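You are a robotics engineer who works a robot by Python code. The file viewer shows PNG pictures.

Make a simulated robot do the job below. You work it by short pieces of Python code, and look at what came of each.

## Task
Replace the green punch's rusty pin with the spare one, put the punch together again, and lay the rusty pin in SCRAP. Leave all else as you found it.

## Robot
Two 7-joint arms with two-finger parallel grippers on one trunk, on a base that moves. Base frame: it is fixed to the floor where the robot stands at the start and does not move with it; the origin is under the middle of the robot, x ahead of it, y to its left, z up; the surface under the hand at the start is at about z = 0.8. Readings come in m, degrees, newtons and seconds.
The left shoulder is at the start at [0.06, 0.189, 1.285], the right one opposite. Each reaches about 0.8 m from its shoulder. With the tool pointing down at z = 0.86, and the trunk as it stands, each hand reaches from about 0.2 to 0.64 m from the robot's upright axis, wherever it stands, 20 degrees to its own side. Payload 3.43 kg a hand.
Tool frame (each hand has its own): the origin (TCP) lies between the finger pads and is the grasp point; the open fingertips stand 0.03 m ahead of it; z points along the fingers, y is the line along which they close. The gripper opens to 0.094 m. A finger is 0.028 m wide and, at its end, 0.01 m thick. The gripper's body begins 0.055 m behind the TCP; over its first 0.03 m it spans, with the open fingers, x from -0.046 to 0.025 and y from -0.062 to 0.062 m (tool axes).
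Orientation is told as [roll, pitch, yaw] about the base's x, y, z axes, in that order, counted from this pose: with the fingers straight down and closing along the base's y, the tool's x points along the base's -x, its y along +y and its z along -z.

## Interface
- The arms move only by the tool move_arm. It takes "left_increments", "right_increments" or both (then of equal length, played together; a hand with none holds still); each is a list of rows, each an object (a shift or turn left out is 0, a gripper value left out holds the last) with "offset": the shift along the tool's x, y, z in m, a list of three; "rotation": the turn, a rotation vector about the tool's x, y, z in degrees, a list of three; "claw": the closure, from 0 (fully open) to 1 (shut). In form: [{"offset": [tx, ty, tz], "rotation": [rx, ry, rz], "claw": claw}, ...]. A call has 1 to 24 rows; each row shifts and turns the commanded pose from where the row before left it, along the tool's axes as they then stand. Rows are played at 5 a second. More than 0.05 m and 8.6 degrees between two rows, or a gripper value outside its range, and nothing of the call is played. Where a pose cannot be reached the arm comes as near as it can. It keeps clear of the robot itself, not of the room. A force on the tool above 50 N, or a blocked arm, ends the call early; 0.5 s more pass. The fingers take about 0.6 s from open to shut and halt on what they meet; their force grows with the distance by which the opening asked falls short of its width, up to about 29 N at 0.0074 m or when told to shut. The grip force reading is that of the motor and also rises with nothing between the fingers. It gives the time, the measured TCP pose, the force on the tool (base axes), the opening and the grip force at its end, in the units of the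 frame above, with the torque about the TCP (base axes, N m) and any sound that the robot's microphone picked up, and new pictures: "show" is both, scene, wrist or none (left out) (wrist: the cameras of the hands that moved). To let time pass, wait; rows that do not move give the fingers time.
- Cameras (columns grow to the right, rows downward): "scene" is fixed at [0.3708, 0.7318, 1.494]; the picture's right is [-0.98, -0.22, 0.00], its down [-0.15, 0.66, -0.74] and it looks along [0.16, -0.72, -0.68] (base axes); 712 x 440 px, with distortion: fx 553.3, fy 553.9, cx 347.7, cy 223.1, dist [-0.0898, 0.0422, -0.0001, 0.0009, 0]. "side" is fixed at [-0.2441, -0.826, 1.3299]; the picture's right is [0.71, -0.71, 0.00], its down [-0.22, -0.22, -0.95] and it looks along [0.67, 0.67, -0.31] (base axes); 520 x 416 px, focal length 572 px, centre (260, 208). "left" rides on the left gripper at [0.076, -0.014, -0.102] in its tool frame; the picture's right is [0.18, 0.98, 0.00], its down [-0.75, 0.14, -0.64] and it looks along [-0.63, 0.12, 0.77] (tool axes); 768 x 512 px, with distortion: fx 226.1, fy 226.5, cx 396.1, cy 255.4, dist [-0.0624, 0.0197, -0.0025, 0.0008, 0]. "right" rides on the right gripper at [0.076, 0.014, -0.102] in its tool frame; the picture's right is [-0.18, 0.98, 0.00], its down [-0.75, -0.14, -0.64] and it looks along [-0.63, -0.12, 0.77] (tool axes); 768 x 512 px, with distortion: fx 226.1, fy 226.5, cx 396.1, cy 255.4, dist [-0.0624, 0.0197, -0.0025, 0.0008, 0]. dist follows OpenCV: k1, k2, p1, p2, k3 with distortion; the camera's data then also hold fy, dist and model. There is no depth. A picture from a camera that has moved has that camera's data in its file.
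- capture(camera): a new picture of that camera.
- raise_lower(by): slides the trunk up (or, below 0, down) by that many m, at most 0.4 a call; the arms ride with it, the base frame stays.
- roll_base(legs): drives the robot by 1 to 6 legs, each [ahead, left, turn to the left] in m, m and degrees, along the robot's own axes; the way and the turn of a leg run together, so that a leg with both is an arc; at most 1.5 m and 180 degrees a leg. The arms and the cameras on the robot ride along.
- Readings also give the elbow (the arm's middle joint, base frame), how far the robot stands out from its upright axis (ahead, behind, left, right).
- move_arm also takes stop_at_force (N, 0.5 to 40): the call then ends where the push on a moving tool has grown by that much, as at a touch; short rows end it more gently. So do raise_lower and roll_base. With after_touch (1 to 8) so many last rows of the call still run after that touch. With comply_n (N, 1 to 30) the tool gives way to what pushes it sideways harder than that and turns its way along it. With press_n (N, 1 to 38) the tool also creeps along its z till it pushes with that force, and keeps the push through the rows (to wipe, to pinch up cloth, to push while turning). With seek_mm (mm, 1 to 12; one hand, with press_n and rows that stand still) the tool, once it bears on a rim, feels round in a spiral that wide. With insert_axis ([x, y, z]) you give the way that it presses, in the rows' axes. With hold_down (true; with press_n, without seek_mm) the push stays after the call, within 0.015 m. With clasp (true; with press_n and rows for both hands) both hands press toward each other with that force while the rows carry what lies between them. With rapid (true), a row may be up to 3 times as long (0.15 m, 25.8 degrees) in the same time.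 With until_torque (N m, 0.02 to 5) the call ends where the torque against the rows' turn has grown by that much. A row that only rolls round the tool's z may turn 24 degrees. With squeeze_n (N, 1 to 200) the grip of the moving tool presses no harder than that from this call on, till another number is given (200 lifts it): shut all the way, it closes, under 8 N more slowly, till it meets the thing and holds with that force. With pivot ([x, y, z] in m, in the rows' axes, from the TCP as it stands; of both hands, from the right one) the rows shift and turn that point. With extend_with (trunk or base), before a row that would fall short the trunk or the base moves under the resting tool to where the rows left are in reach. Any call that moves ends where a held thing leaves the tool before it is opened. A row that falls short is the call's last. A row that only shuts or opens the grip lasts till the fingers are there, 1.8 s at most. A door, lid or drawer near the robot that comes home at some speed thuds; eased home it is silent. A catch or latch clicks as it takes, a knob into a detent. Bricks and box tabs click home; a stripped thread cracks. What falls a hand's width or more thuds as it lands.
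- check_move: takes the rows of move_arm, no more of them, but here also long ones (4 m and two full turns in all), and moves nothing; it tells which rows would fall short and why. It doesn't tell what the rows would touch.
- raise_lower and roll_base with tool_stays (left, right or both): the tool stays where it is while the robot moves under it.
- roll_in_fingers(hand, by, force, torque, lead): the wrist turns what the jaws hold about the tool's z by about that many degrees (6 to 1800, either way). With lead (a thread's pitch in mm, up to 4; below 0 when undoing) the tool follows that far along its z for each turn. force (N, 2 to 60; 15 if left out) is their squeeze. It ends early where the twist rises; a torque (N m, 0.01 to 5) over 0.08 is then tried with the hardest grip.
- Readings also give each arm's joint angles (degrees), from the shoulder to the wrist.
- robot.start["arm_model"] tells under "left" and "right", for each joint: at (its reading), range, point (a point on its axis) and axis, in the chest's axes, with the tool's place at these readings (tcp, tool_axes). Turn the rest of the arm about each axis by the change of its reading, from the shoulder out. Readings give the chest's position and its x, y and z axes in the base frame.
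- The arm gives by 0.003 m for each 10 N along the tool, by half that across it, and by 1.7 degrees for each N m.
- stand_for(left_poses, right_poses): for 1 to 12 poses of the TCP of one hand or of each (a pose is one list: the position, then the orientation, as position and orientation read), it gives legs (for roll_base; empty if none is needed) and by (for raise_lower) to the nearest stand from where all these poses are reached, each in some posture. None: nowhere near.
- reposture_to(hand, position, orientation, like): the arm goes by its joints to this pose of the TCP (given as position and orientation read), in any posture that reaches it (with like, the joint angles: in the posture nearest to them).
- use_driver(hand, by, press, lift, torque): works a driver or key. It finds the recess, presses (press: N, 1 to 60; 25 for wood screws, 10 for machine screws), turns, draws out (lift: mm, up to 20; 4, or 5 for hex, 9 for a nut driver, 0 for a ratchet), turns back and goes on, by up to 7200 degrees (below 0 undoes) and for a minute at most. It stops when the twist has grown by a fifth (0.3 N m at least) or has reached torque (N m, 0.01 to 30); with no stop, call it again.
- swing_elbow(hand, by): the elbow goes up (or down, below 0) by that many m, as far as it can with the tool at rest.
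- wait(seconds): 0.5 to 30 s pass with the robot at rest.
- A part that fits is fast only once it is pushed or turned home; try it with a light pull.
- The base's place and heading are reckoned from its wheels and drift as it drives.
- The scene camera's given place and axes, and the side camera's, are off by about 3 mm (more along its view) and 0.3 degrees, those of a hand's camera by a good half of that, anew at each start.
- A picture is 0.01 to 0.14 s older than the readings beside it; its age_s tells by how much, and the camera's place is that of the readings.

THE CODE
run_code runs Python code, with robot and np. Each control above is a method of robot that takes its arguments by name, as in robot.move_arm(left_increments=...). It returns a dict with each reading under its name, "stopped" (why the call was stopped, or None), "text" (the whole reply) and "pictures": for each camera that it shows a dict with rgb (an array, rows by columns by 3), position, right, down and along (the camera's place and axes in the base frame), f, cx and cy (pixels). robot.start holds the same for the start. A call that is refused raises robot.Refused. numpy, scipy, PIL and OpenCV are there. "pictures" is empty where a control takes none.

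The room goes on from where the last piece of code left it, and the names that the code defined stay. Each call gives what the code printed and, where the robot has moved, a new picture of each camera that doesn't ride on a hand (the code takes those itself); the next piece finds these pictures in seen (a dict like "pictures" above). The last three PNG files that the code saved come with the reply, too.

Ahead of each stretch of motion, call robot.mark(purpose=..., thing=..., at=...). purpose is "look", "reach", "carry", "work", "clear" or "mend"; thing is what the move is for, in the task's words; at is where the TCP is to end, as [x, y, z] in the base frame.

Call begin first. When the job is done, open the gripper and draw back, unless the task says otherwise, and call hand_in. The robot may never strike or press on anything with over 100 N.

Request:
begin()

```text
The code runs in /workdir/runs/start0.
t: 0.0
left_position: [0.4237, 0.295, 1.0381]
left_orientation: [0.0, 0.2, 0.0]
left_contact_force: [-0.3, 0.2, -0.1]
left_wrist_torque: [-0.02, -0.02, 0.01]
left_opening: 0.094
left_grasp_force: 0.0
left_joint angles: [16.1, 33.7, 21.2, 101.7, 0.0, 23.3, -16.0]
left_elbow: [0.2877, 0.2549, 1.4804]
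right_position: [0.3423, -0.0739, 1.0482]
right_orientation: [0.0, 0.1, 0.0]
right_contact_force: [-0.1, 0.6, -0.6]
right_wrist_torque: [0.0, 0.01, -0.01]
right_opening: 0.0943
right_grasp_force: 0.0
right_joint angles: [-22.3, 22.4, 27.4, 116.2, -0.1, 14.0, 22.3]
right_elbow: [0.2502, -0.1108, 1.5054]
trunk travel left (down, up): [-0.857, 0.133]
robot x, y, heading: [-0.002, 0.0006, -0.3]
stands out: [0.474, 0.23, 0.356, 0.273]
chest position: [0.001, 0.0007, 1.2835]
chest axes: [[1.0, 0.0, -0.0016], [0.0, 1.0, -0.0007], [0.0016, 0.0007, 1.0]]
at 0 s; pictures: scene, side
```

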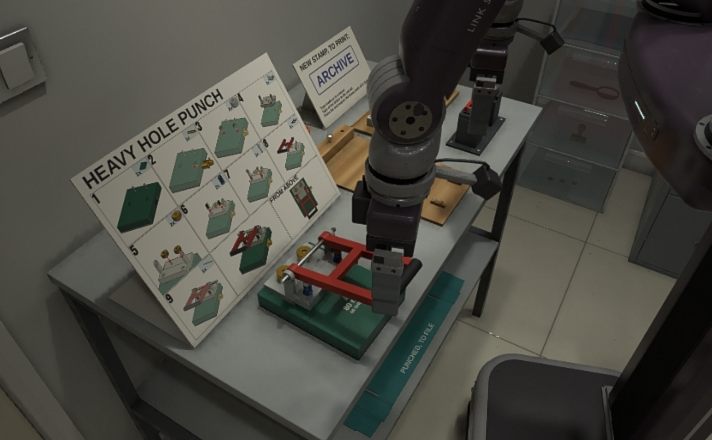

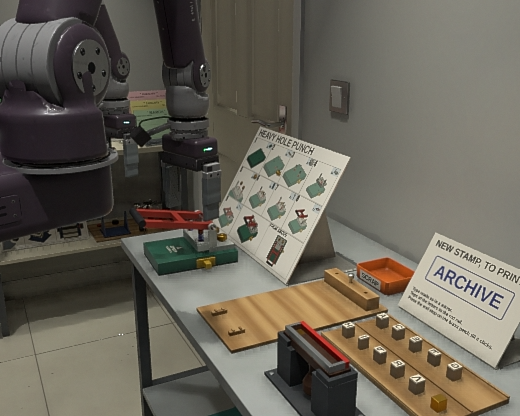

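```python
from PIL import Image
import cv2, os
print(robot.start.keys())
print(robot.start['arm_model'])
P={}
for c in ['scene','side','left','right']:
    r=robot.capture(camera=c)
    P[c]=r['pictures'][c]
    print(c,{k:v for k,v in P[c].items() if k!='rgb'})
    Image.fromarray(P[c]['rgb']).save(f'{c}0.png')
def crop(p,box,s,name):
    im=Image.fromarray(p['rgb'] if isinstance(p,dict) else p).crop(box)
    im=im.resize((int(im.width*s),int(im.height*s)),Image.LANCZOS); im.save(name)
crop(P['scene'],(60,40,350,360),4,'a.png')
crop(P['left'],(0,0,768,512),2,'b.png')
crop(P['right'],(0,0,768,512),2,'c.png')
```

```text
dict_keys(['stopped', 'text', 't', 'left_position', 'left_orientation', 'left_contact_force', 'left_wrist_torque', 'left_opening', 'left_grasp_force', 'left_joint angles', 'left_elbow', 'right_position', 'right_orientation', 'right_contact_force', 'right_wrist_torque', 'right_opening', 'right_grasp_force', 'right_joint angles', 'right_elbow', 'trunk travel left (down, up)', 'robot x, y, heading', 'stands out', 'chest position', 'chest axes', 'pictures', 'arm_model'])
{'left': {'at': [16.08, 33.7, 21.23, 101.74, -0.03, 23.29, -16.05], 'range': [[-129.0, 129.0], [-18.0, 155.0], [-26.0, 95.0], [2.0, 147.0], [-164.0, 164.0], [-115.0, 55.0], [-172.0, 172.0]], 'point': [[0.0581, 0.188, -0.0994], [0.0579, 0.1879, 0.0006], [0.1424, 0.2122, 0.1329], [0.2862, 0.2537, 0.196], [0.3499, 0.272, 0.1303], [0.4202, 0.2923, -0.0384], [0.4203, 0.2924, -0.1084]], 'axis': [[-0.0016, -0.0007, 1.0], [-0.277, 0.9609, 0.0002], [-0.277, 0.9609, 0.0002], [-0.277, 0.9609, 0.0002], [-0.382, -0.1103, 0.9175], [-0.2765, 0.961, 0.0005], [-0.0023, -0.0011, 1.0]], 'slides': [False, False, False, False, False, False, False], 'tcp': [0.4206, 0.2926, -0.2434], 'tool_axes': [[-1.0, -0.0001,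 -0.0023], [-0.0001, 1.0, 0.0011], [0.0023, 0.0011, -1.0]]}, 'right': {'at': [-22.3, 22.36, 27.42, 116.19, -0.05, 13.99, 22.34], 'range': [[-129.0, 129.0], [-18.0, 155.0], [-26.0, 95.0], [2.0, 147.0], [-164.0, 164.0], [-115.0, 55.0], [-172.0, 172.0]], 'point': [[0.0581, -0.1897, -0.0996], [0.0579, -0.1897, 0.0004], [0.1136, -0.1669, 0.1473], [0.2463, -0.1125, 0.2236], [0.297, -0.0917, 0.1481], [0.3385, -0.0747, -0.0302], [0.3387, -0.0746, -0.1002]], 'axis': [[0.0016, 0.0007, -1.0], [-0.3794, 0.9252, 0.0], [-0.3794, 0.9252, 0.0], [-0.3794, 0.9252, 0.0], [0.2258, 0.0927, -0.9697], [-0.3803, 0.9249, -0.0002], [0.0023, 0.0008, -1.0]], 'slides': [False, False, False, False, False, False, False], 'tcp': [0.339, -0.0745, -0.2352], 'tool_axes': [[-1.0, -0.0001, -0.0023], [-0.0001, 1.0, 0.0008], [0.0023, 0.0008, -1.0]]}}
scene {'position': array([0.3708, 0.7318, 1.494 ]), 'right': array([-0.9763, -0.2163,  0.    ]), 'down': array([-0.1464,  0.6608, -0.7362]), 'along': array([ 0.1593, -0.7187, -0.6768]), 'f': 553.3, 'cx': 347.7, 'cy': 223.1, 'fy': 553.9, 'dist': array([-0.0898,  0.0422, -0.0001,  0.0009,  0.    ]), 'model': 'radial', 'age_s': 0.03}
side {'position': array([-0.2441, -0.826 ,  1.3299]), 'right': array([ 0.7081, -0.7061,  0.    ]), 'down': array([-0.2167, -0.2173, -0.9518]), 'along': array([ 0.6721,  0.6739, -0.3069]), 'f': 571.5, 'cx': 260.0, 'cy': 208.0, 'age_s': 0.033}
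left {'position': array([0.3488, 0.281 , 1.1402]), 'right': array([-1.838e-01,  9.830e-01, -1.000e-04]), 'down': array([0.7548, 0.1412, 0.6405]), 'along': array([ 0.6297,  0.1176, -0.7679]), 'f': 226.1, 'cx': 396.1, 'cy': 255.4, 'fy': 226.5, 'dist': array([-0.0624,  0.0197, -0.0025,  0.0008,  0.    ]), 'model': 'radial', 'age_s': 0.02}
right {'position': array([ 0.2668, -0.0585,  1.1505]), 'right': array([ 1.839e-01,  9.829e-01, -7.000e-04]), 'down': array([ 0.7546, -0.1407,  0.641 ]), 'along': array([ 0.6299, -0.1184, -0.7676]), 'f': 226.1, 'cx': 396.1, 'cy': 255.4, 'fy': 226.5, 'dist': array([-0.0624,  0.0197, -0.0025,  0.0008,  0.    ]), 'model': 'radial', 'age_s': 0.016}
at 0 s; pictures: a.png, b.png, c.png
```

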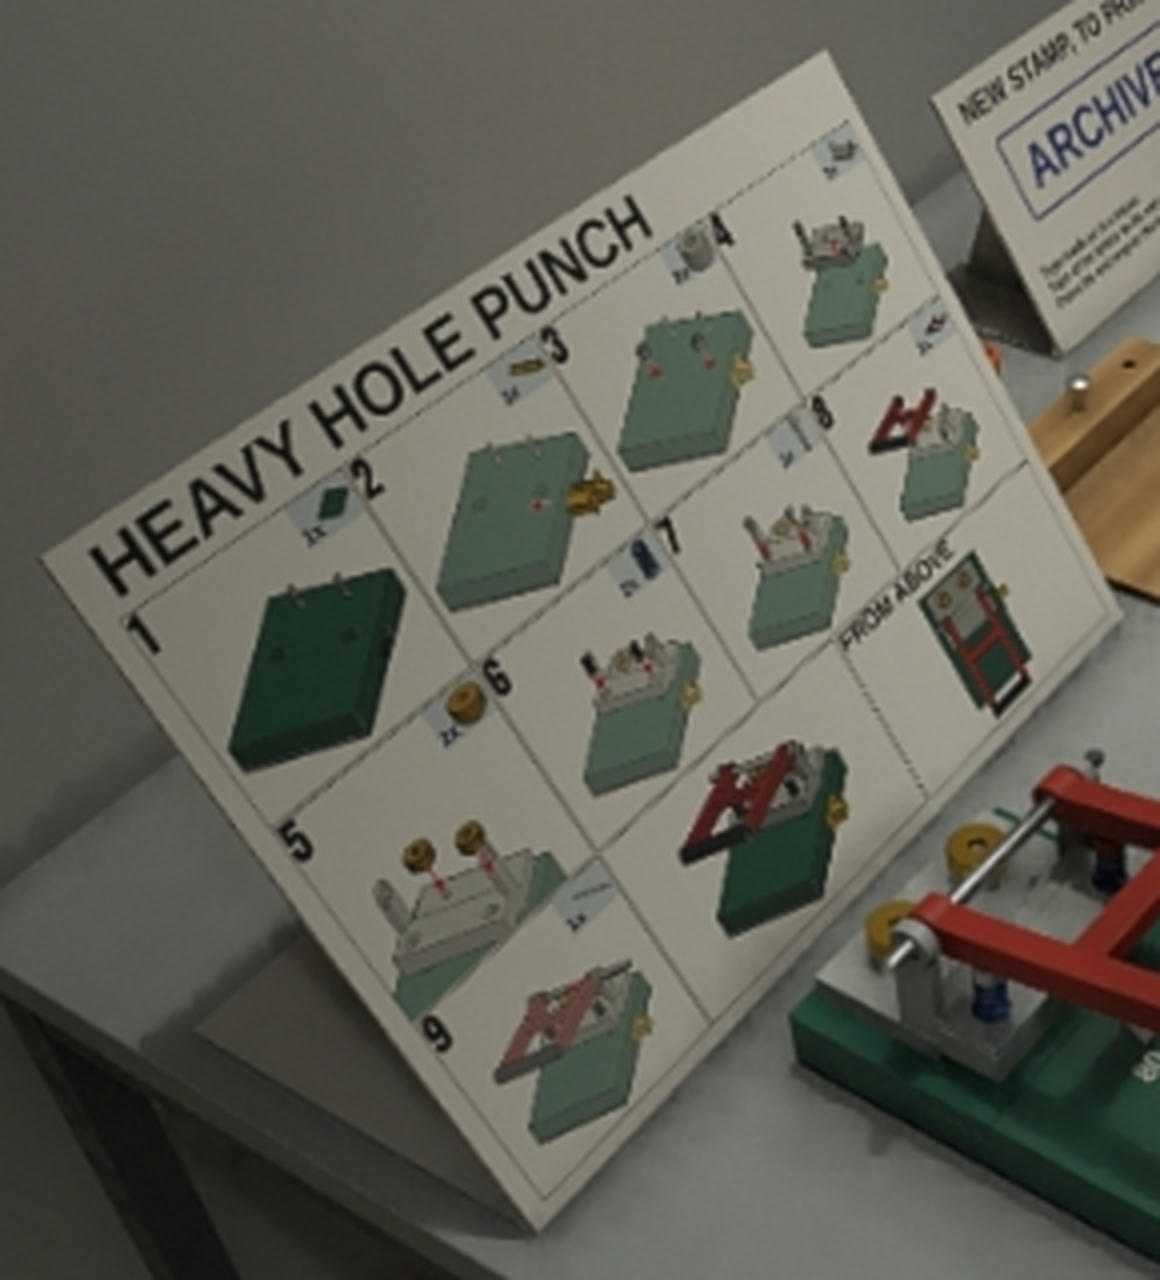

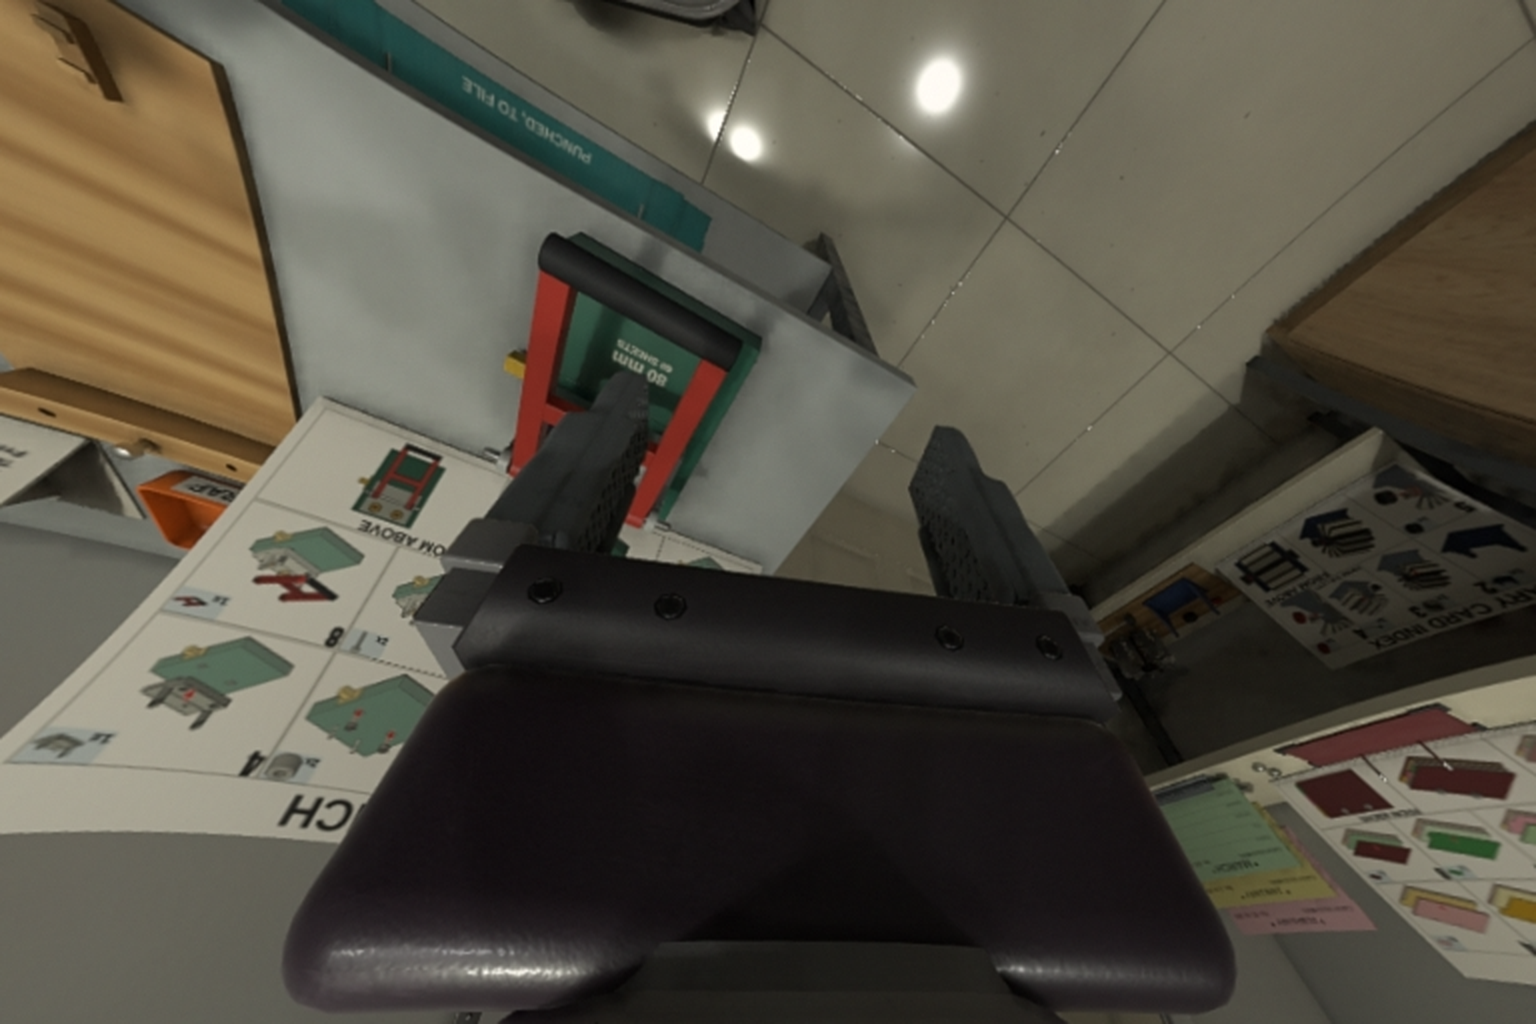

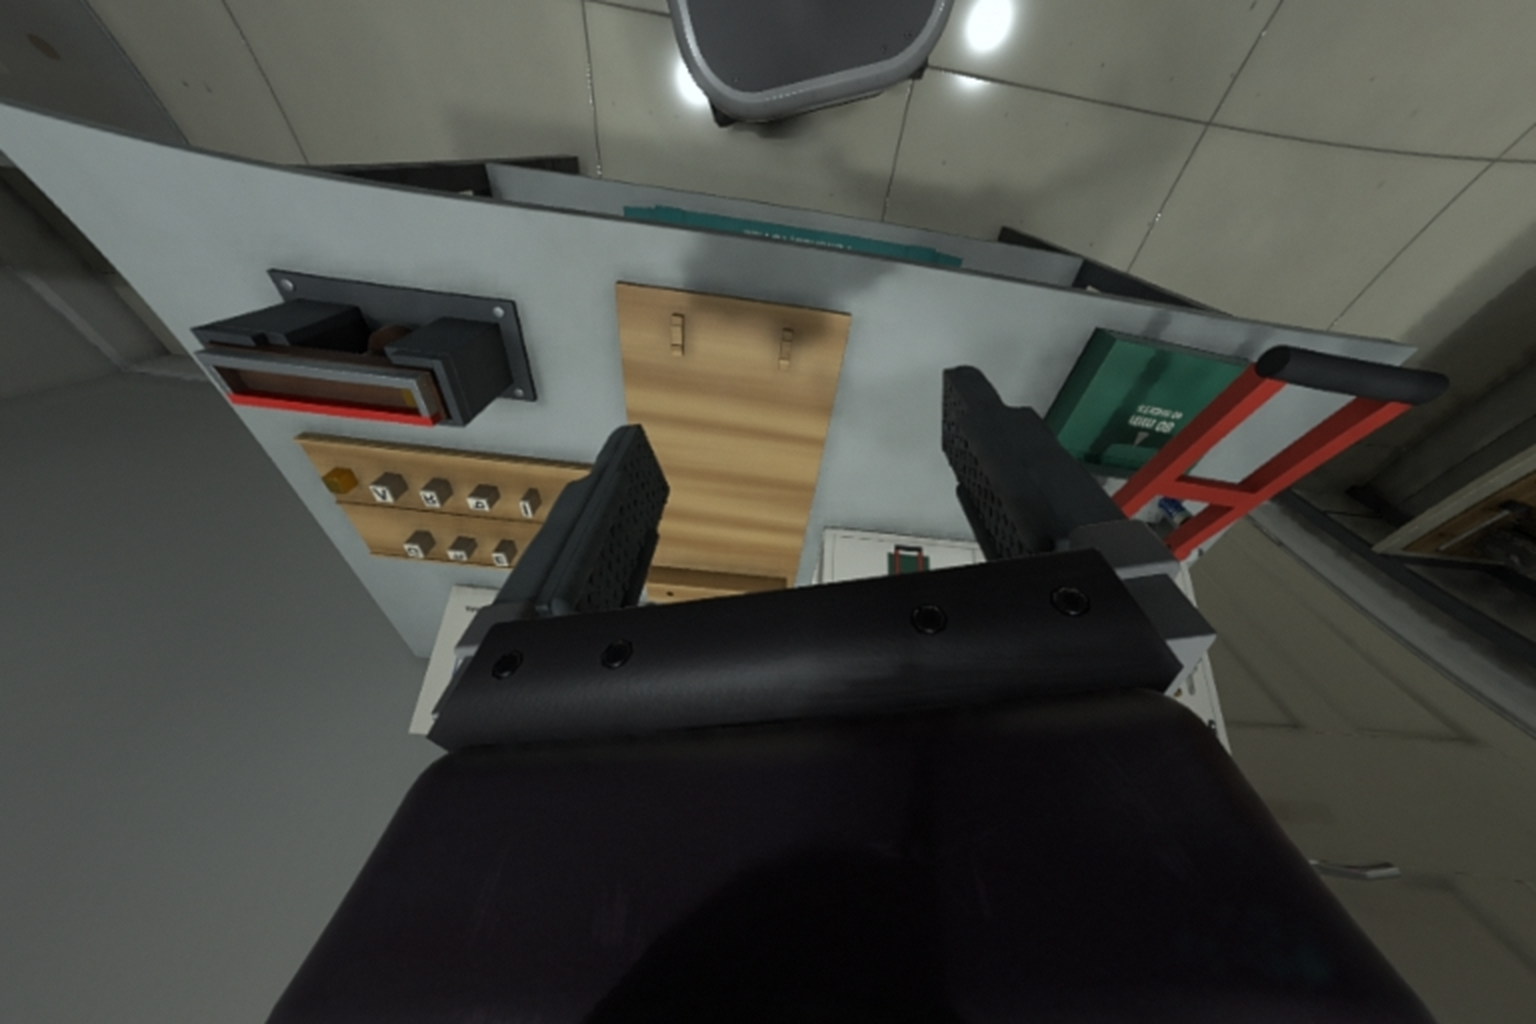

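```python
def cap(c,n=6):
    ps=[robot.capture(camera=c)['pictures'][c] for _ in range(n)]
    p=dict(ps[-1]); p['rgb']=np.clip(np.mean([q['rgb'].astype(float) for q in ps],0)+.5,0,255).astype(np.uint8)
    return p
for c in ['scene','side','left','right']: P[c]=cap(c)
P0=dict(P)
def crop(p,box,s,name,g=1.0,grid=0):
    a=p['rgb'] if isinstance(p,dict) else p
    a=(255*(a/255.)**g).astype(np.uint8)
    im=Image.fromarray(a).crop(box)
    im=im.resize((int(im.width*s),int(im.height*s)),Image.BICUBIC)
    if grid:
        from PIL import ImageDraw
        d=ImageDraw.Draw(im)
        for x in range((box[0]//grid+1)*grid,box[2],grid):
            X=(x+.5-box[0])*s; d.line([(X,0),(X,8)],fill='yellow'); d.text((X+2,8),str(x),fill='yellow')
            for y in range((box[1]//grid+1)*grid,box[3],grid):
                Y=(y+.5-box[1])*s; d.line([(X-2,Y),(X+2,Y)],fill='yellow');d.line([(X,Y-2),(X,Y+2)],fill='yellow')
        for y in range((box[1]//grid+1)*grid,box[3],grid):
            Y=(y+.5-box[1])*s; d.line([(0,Y),(8,Y)],fill='yellow'); d.text((10,Y-4),str(y),fill='yellow')
    im.save(name)
crop(P['scene'],(250,210,430,370),8,'a.png',0.75,10)
crop(P['side'],(125,190,255,290),10,'b.png',0.75,10)
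crop(P['side'],(190,245,430,365),6,'c.png',0.75,10)
```

```text
at 0 s; pictures: a.png, b.png, c.png
```

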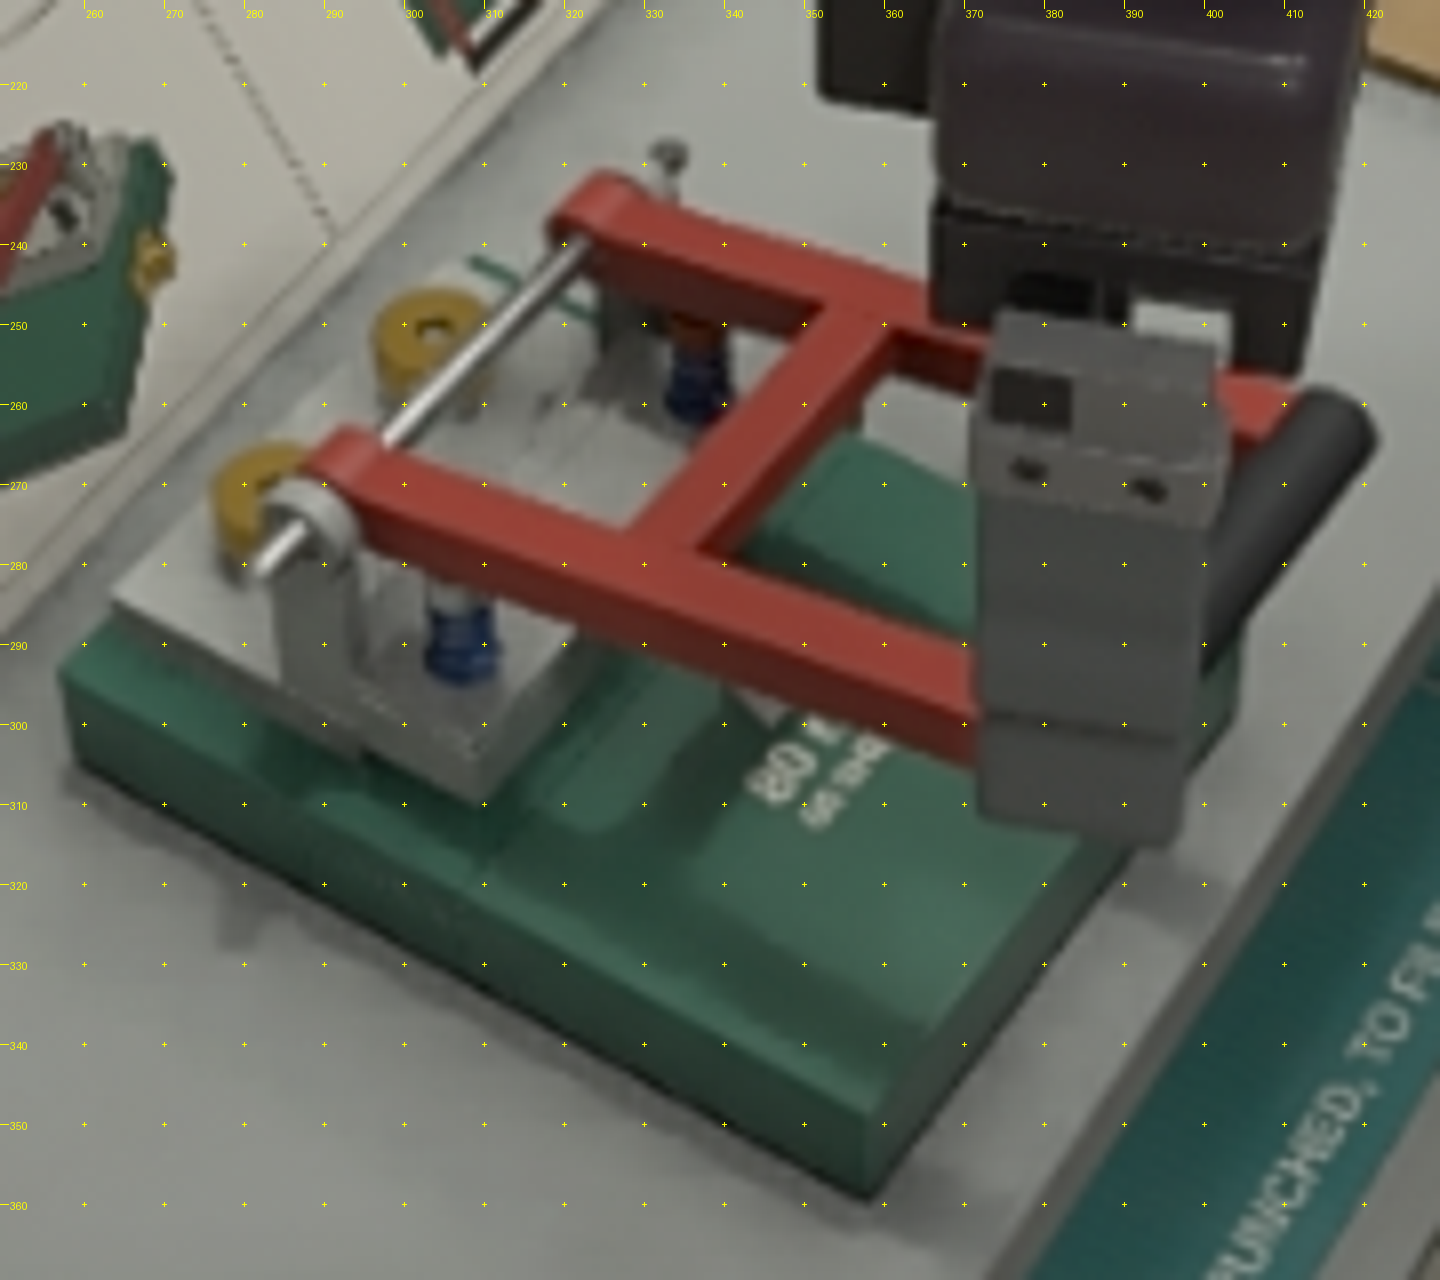

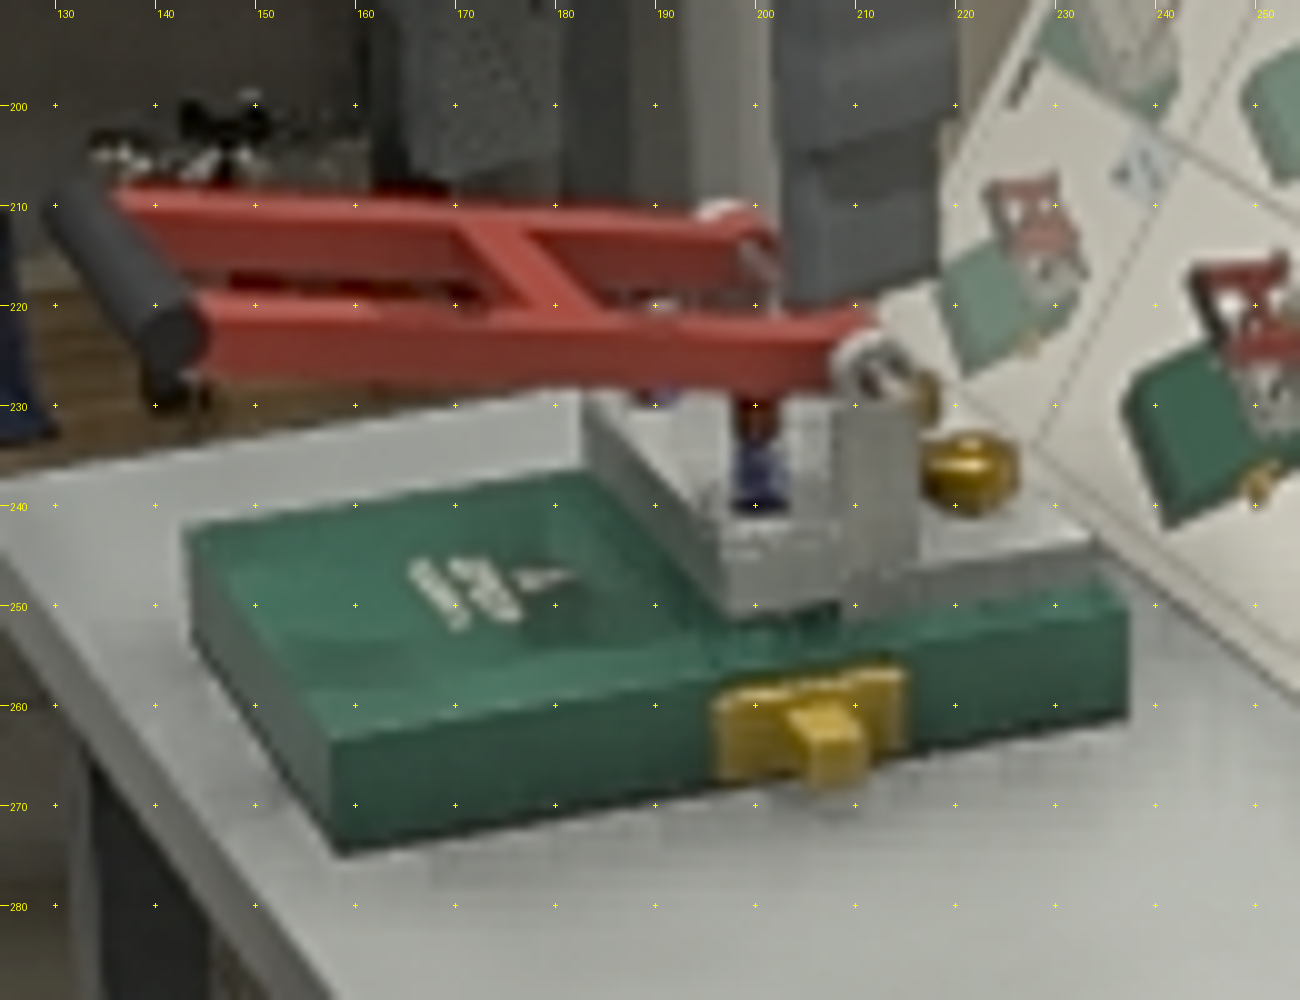

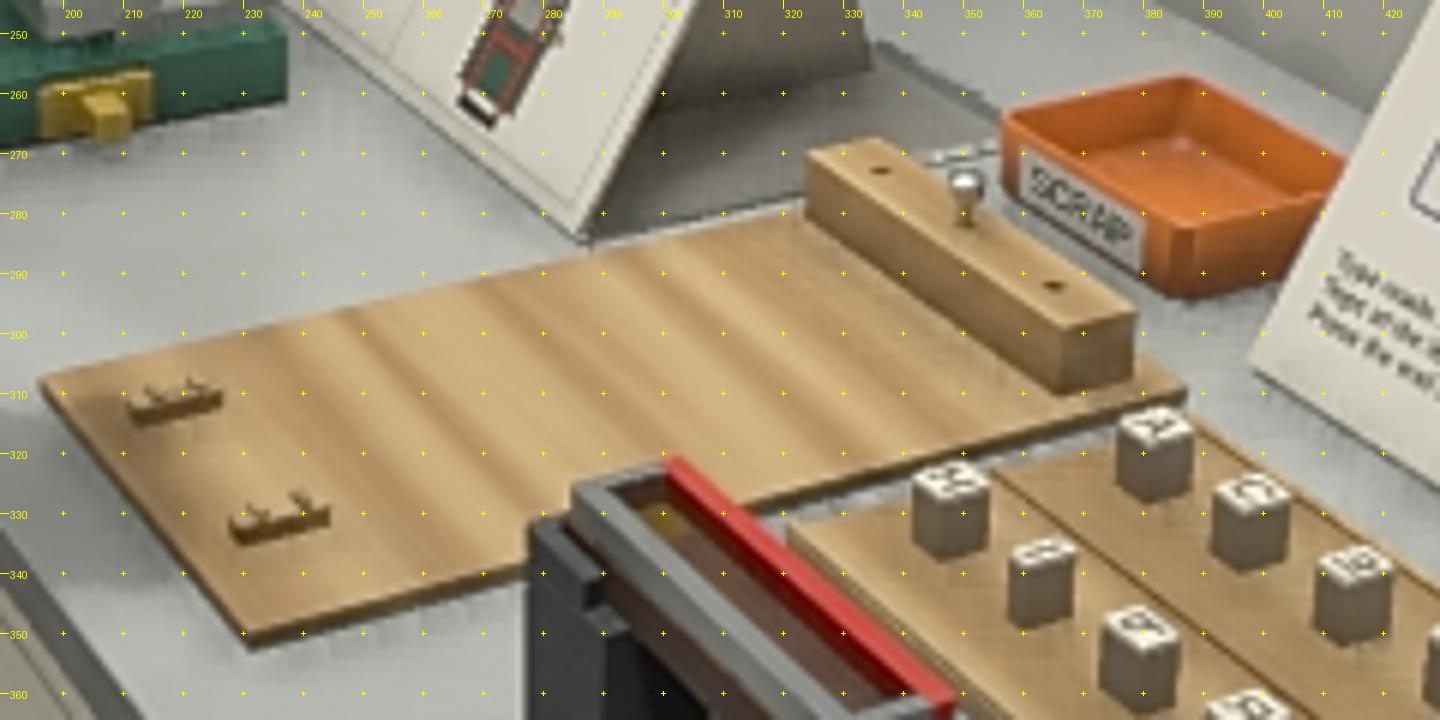

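```python
from scipy.spatial.transform import Rotation as Rot
from scipy.optimize import least_squares
np.set_printoptions(precision=4,suppress=True,linewidth=150)
def KD(p):
    K=np.array([[p['f'],0,p['cx']],[0,p.get('fy',p['f']),p['cy']],[0,0,1.]])
    return K,np.array(p.get('dist',np.zeros(5)),float)
def RC(p):
    R=np.array([p['right'],p['down'],p['along']]).T
    u,s,v=np.linalg.svd(R); return u@v
def ray(p,uv):
    K,D=KD(p)
    x=cv2.undistortPointsIter(np.array([[uv]],float),K,D,None,None,(3,100,1e-10))[0,0]
    d=RC(p)@np.array([x[0],x[1],1]); return np.array(p['position']),d/np.linalg.norm(d)
def proj(p,X):
    K,D=KD(p); X=np.atleast_2d(np.array(X,float))
    Xc=(X-p['position'])@RC(p)
    return cv2.projectPoints(Xc,np.zeros(3),np.zeros(3),K,D)[0][:,0,:]
def onz(p,uv,z):
    o,d=ray(p,uv); return o+d*(z-o[2])/d[2]
def tri(*obs):
    A=np.zeros((3,3));b=np.zeros(3)
    for p,uv in obs:
        o,d=ray(p,uv); M=np.eye(3)-np.outer(d,d); A+=M;b+=M@o
    X=np.linalg.solve(A,b)
    return X,[np.round(proj(p,X)[0]-uv,1) for p,uv in obs]
S,D_,L,R_=P['scene'],P['side'],P['left'],P['right']
print('rod head',tri((S,(333,229)),(D_,(212.5,227))))
print('base FL top',tri((S,(358,348.5)),(D_,(143,242))))
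print('base FL bot',tri((S,(357.5,359.5)),(D_,(143.5,253))))
print('nut R',tri((S,(303.5,250.5)),(D_,(221.5,234))))
print('spare',tri((S,(329.3,136)),(D_,(350.3,274.5)),(L,(63,225))))
print('rusty spring bottom',tri((S,(336.5,260)),(D_,(200.5,240))))
for uv in [(158.5,275),(237.3,261.3),(143.5,253)]: print(onz(D_,uv,0.8))
for uv in [(357.5,359.5),(259,305)]: print(onz(S,uv,0.8))
crop(np.rot90(L['rgb'],2).copy(),(500,80,768,340),5,'a.png',0.9)
crop(S,(150,190,290,350),9,'b.png',0.8)
crop(L,(220,100,400,290),7,'c.png',0.8,10)
```

```text
rod head (array([0.5345, 0.1091, 0.8925]), [array([-1. , -1.2]), array([-0.9,  0.7])])
base FL top (array([0.4583, 0.2798, 0.8303]), [array([-1.6, -1.5]), array([-1.2,  0.6])])
base FL bot (array([0.4583, 0.28  , 0.8021]), [array([-1.4, -1.2]), array([-1. ,  0.5])])
nut R (array([0.5794, 0.1317, 0.8572]), [array([-1.4, -1.6]), array([-1.1,  0.9])])
spare (array([ 0.6246, -0.2075,  0.8481]), [array([-2.9, -0.3]), array([-1.6,  1.1]), array([-6. , -1.7])])
rusty spring bottom (array([0.5225, 0.1397, 0.8558]), [array([-1.3, -1.5]), array([-1.1,  0.8])])
[0.4155 0.1539 0.8   ]
[0.5913 0.087  0.8   ]
[0.4646 0.2853 0.8   ]
[0.4562 0.2802 0.8   ]
[0.631  0.2147 0.8   ]
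at 0 s; pictures: a.png, b.png, c.png
```

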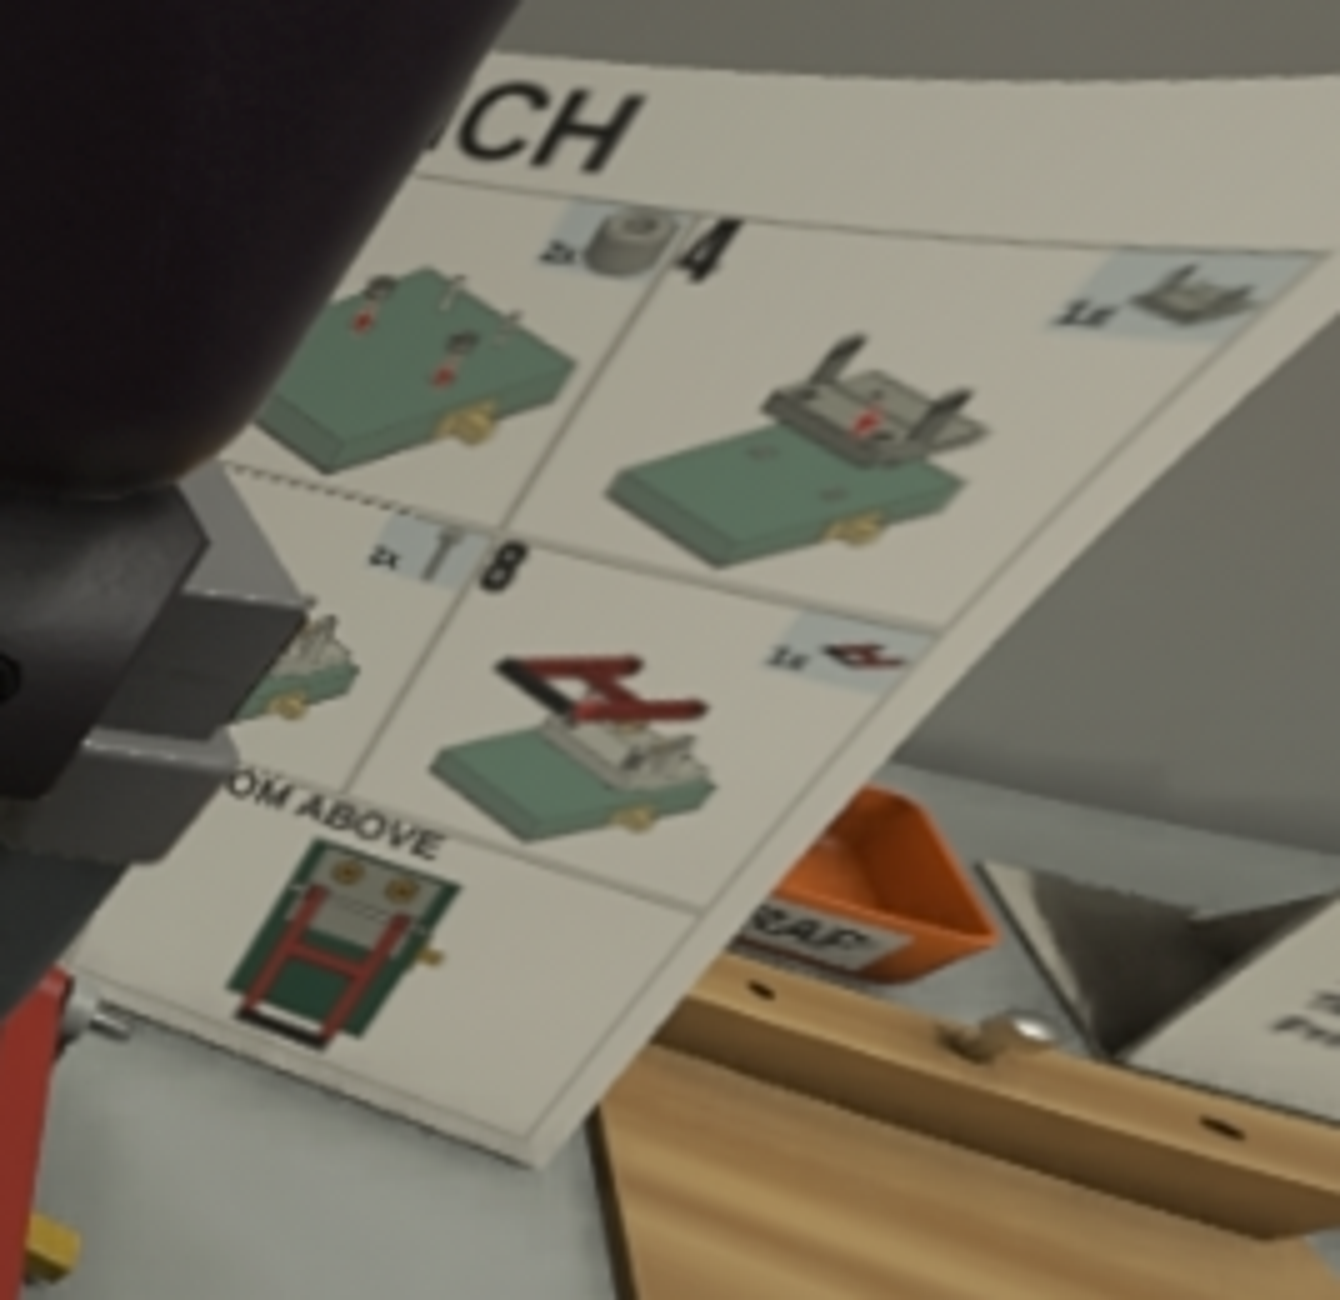

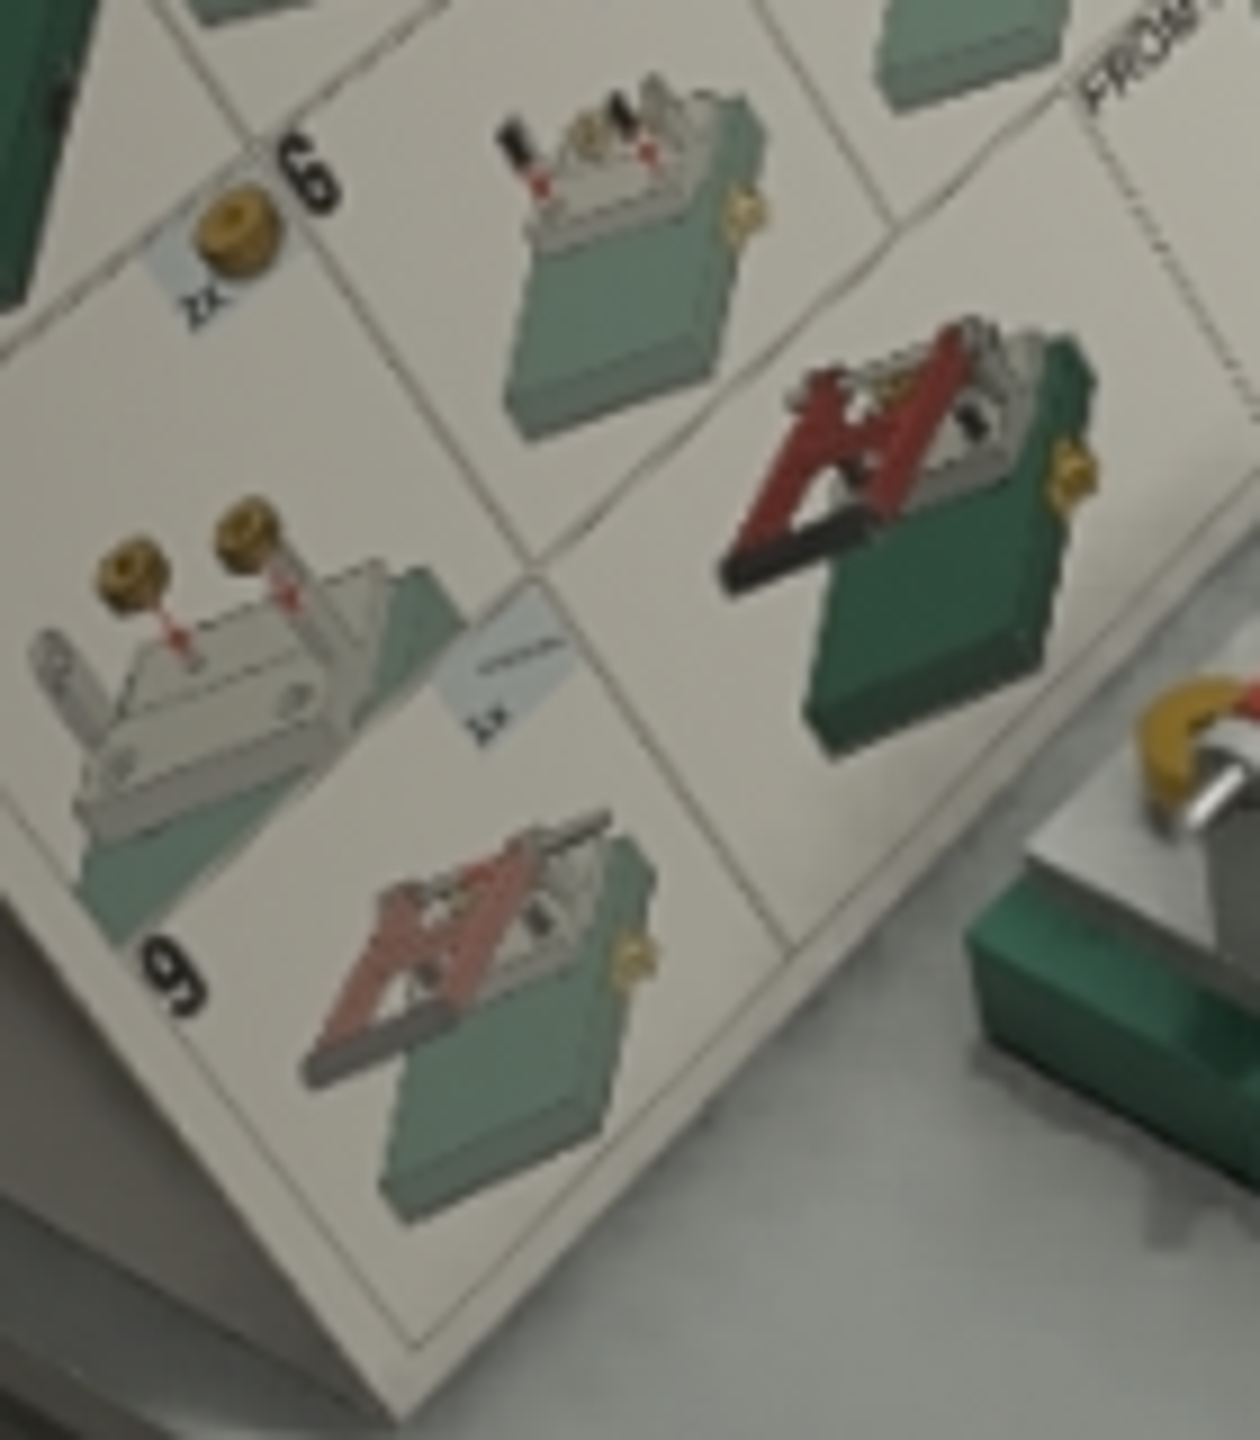

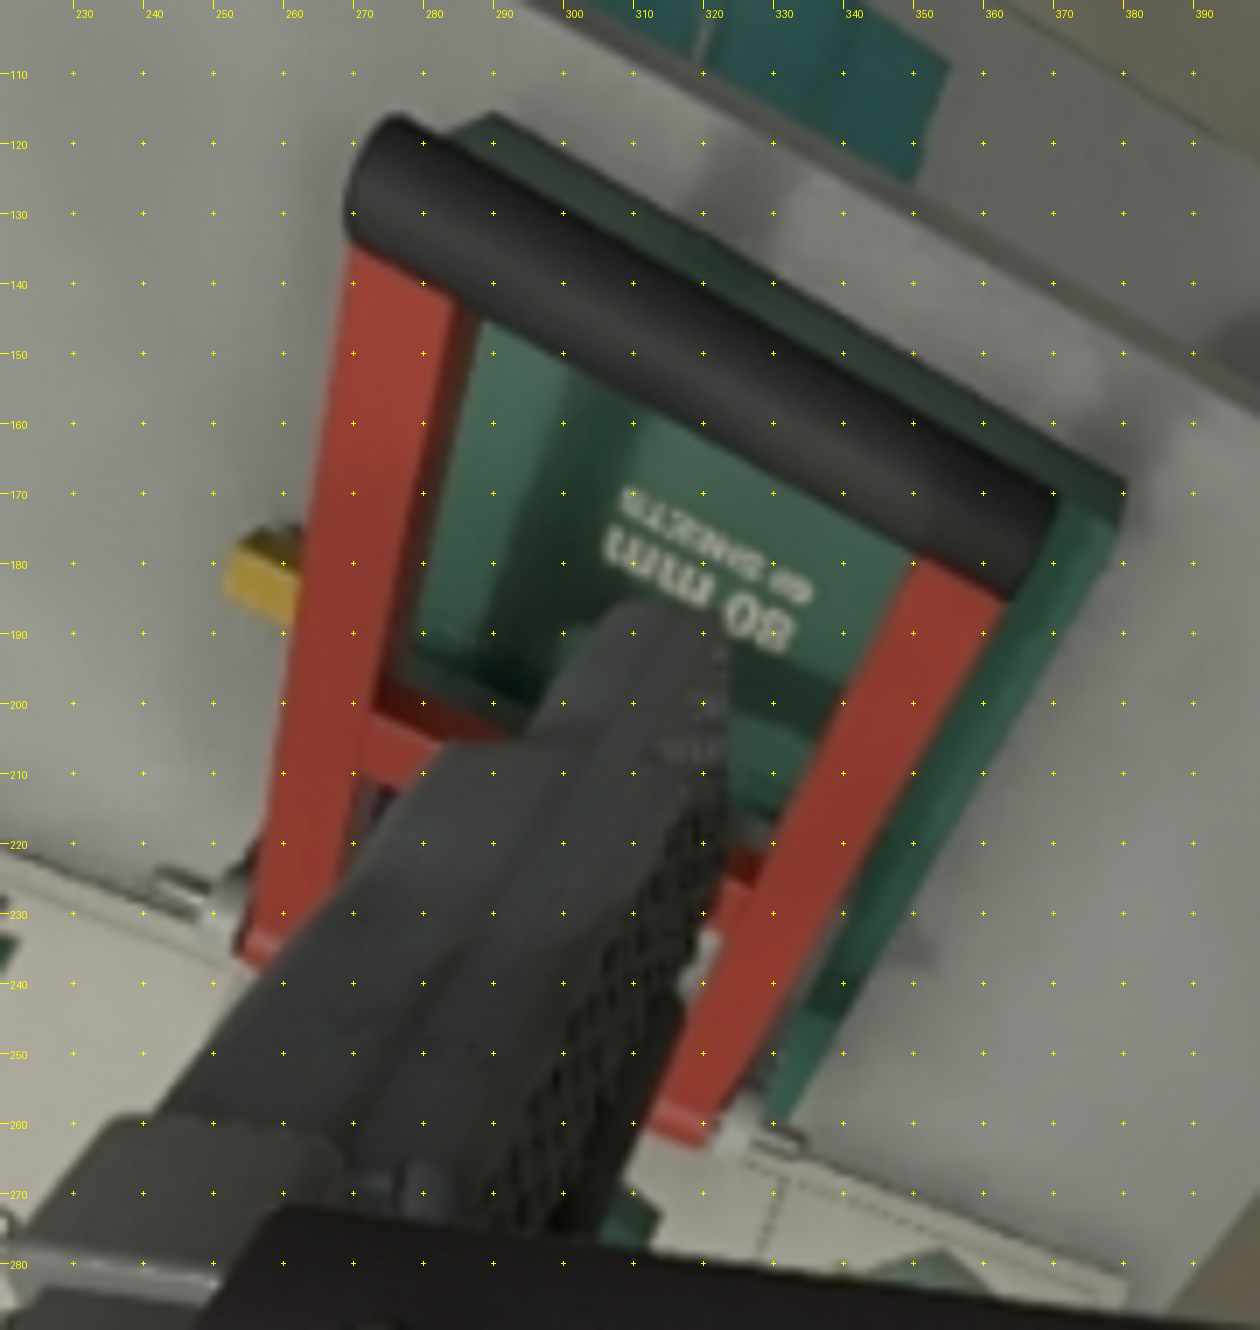

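```python
def multi(items,name):
    ims=[]
    for p,box,s,g,grid in items:
        crop(p,box,s,'/tmp/t.bmp',g,grid); ims.append(Image.open('/tmp/t.bmp').copy())
    W=sum(i.width for i in ims);H=max(i.height for i in ims)
    o=Image.new('RGB',(W,H));x=0
    for i in ims:o.paste(i,(x,0));x+=i.width
    o.save(name)
multi([(S,(315,220,345,250),18,0.8,5),(L,(235,212,265,242),18,0.8,5),(D_,(195,215,225,245),18,0.9,5)],'a.png')
crop(R_,(500,150,740,300),6,'b.png',0.75,10)
crop(R_,(295,130,505,310),7,'c.png',0.85,10)
```

```text
at 0 s; pictures: a.png, b.png, c.png
```

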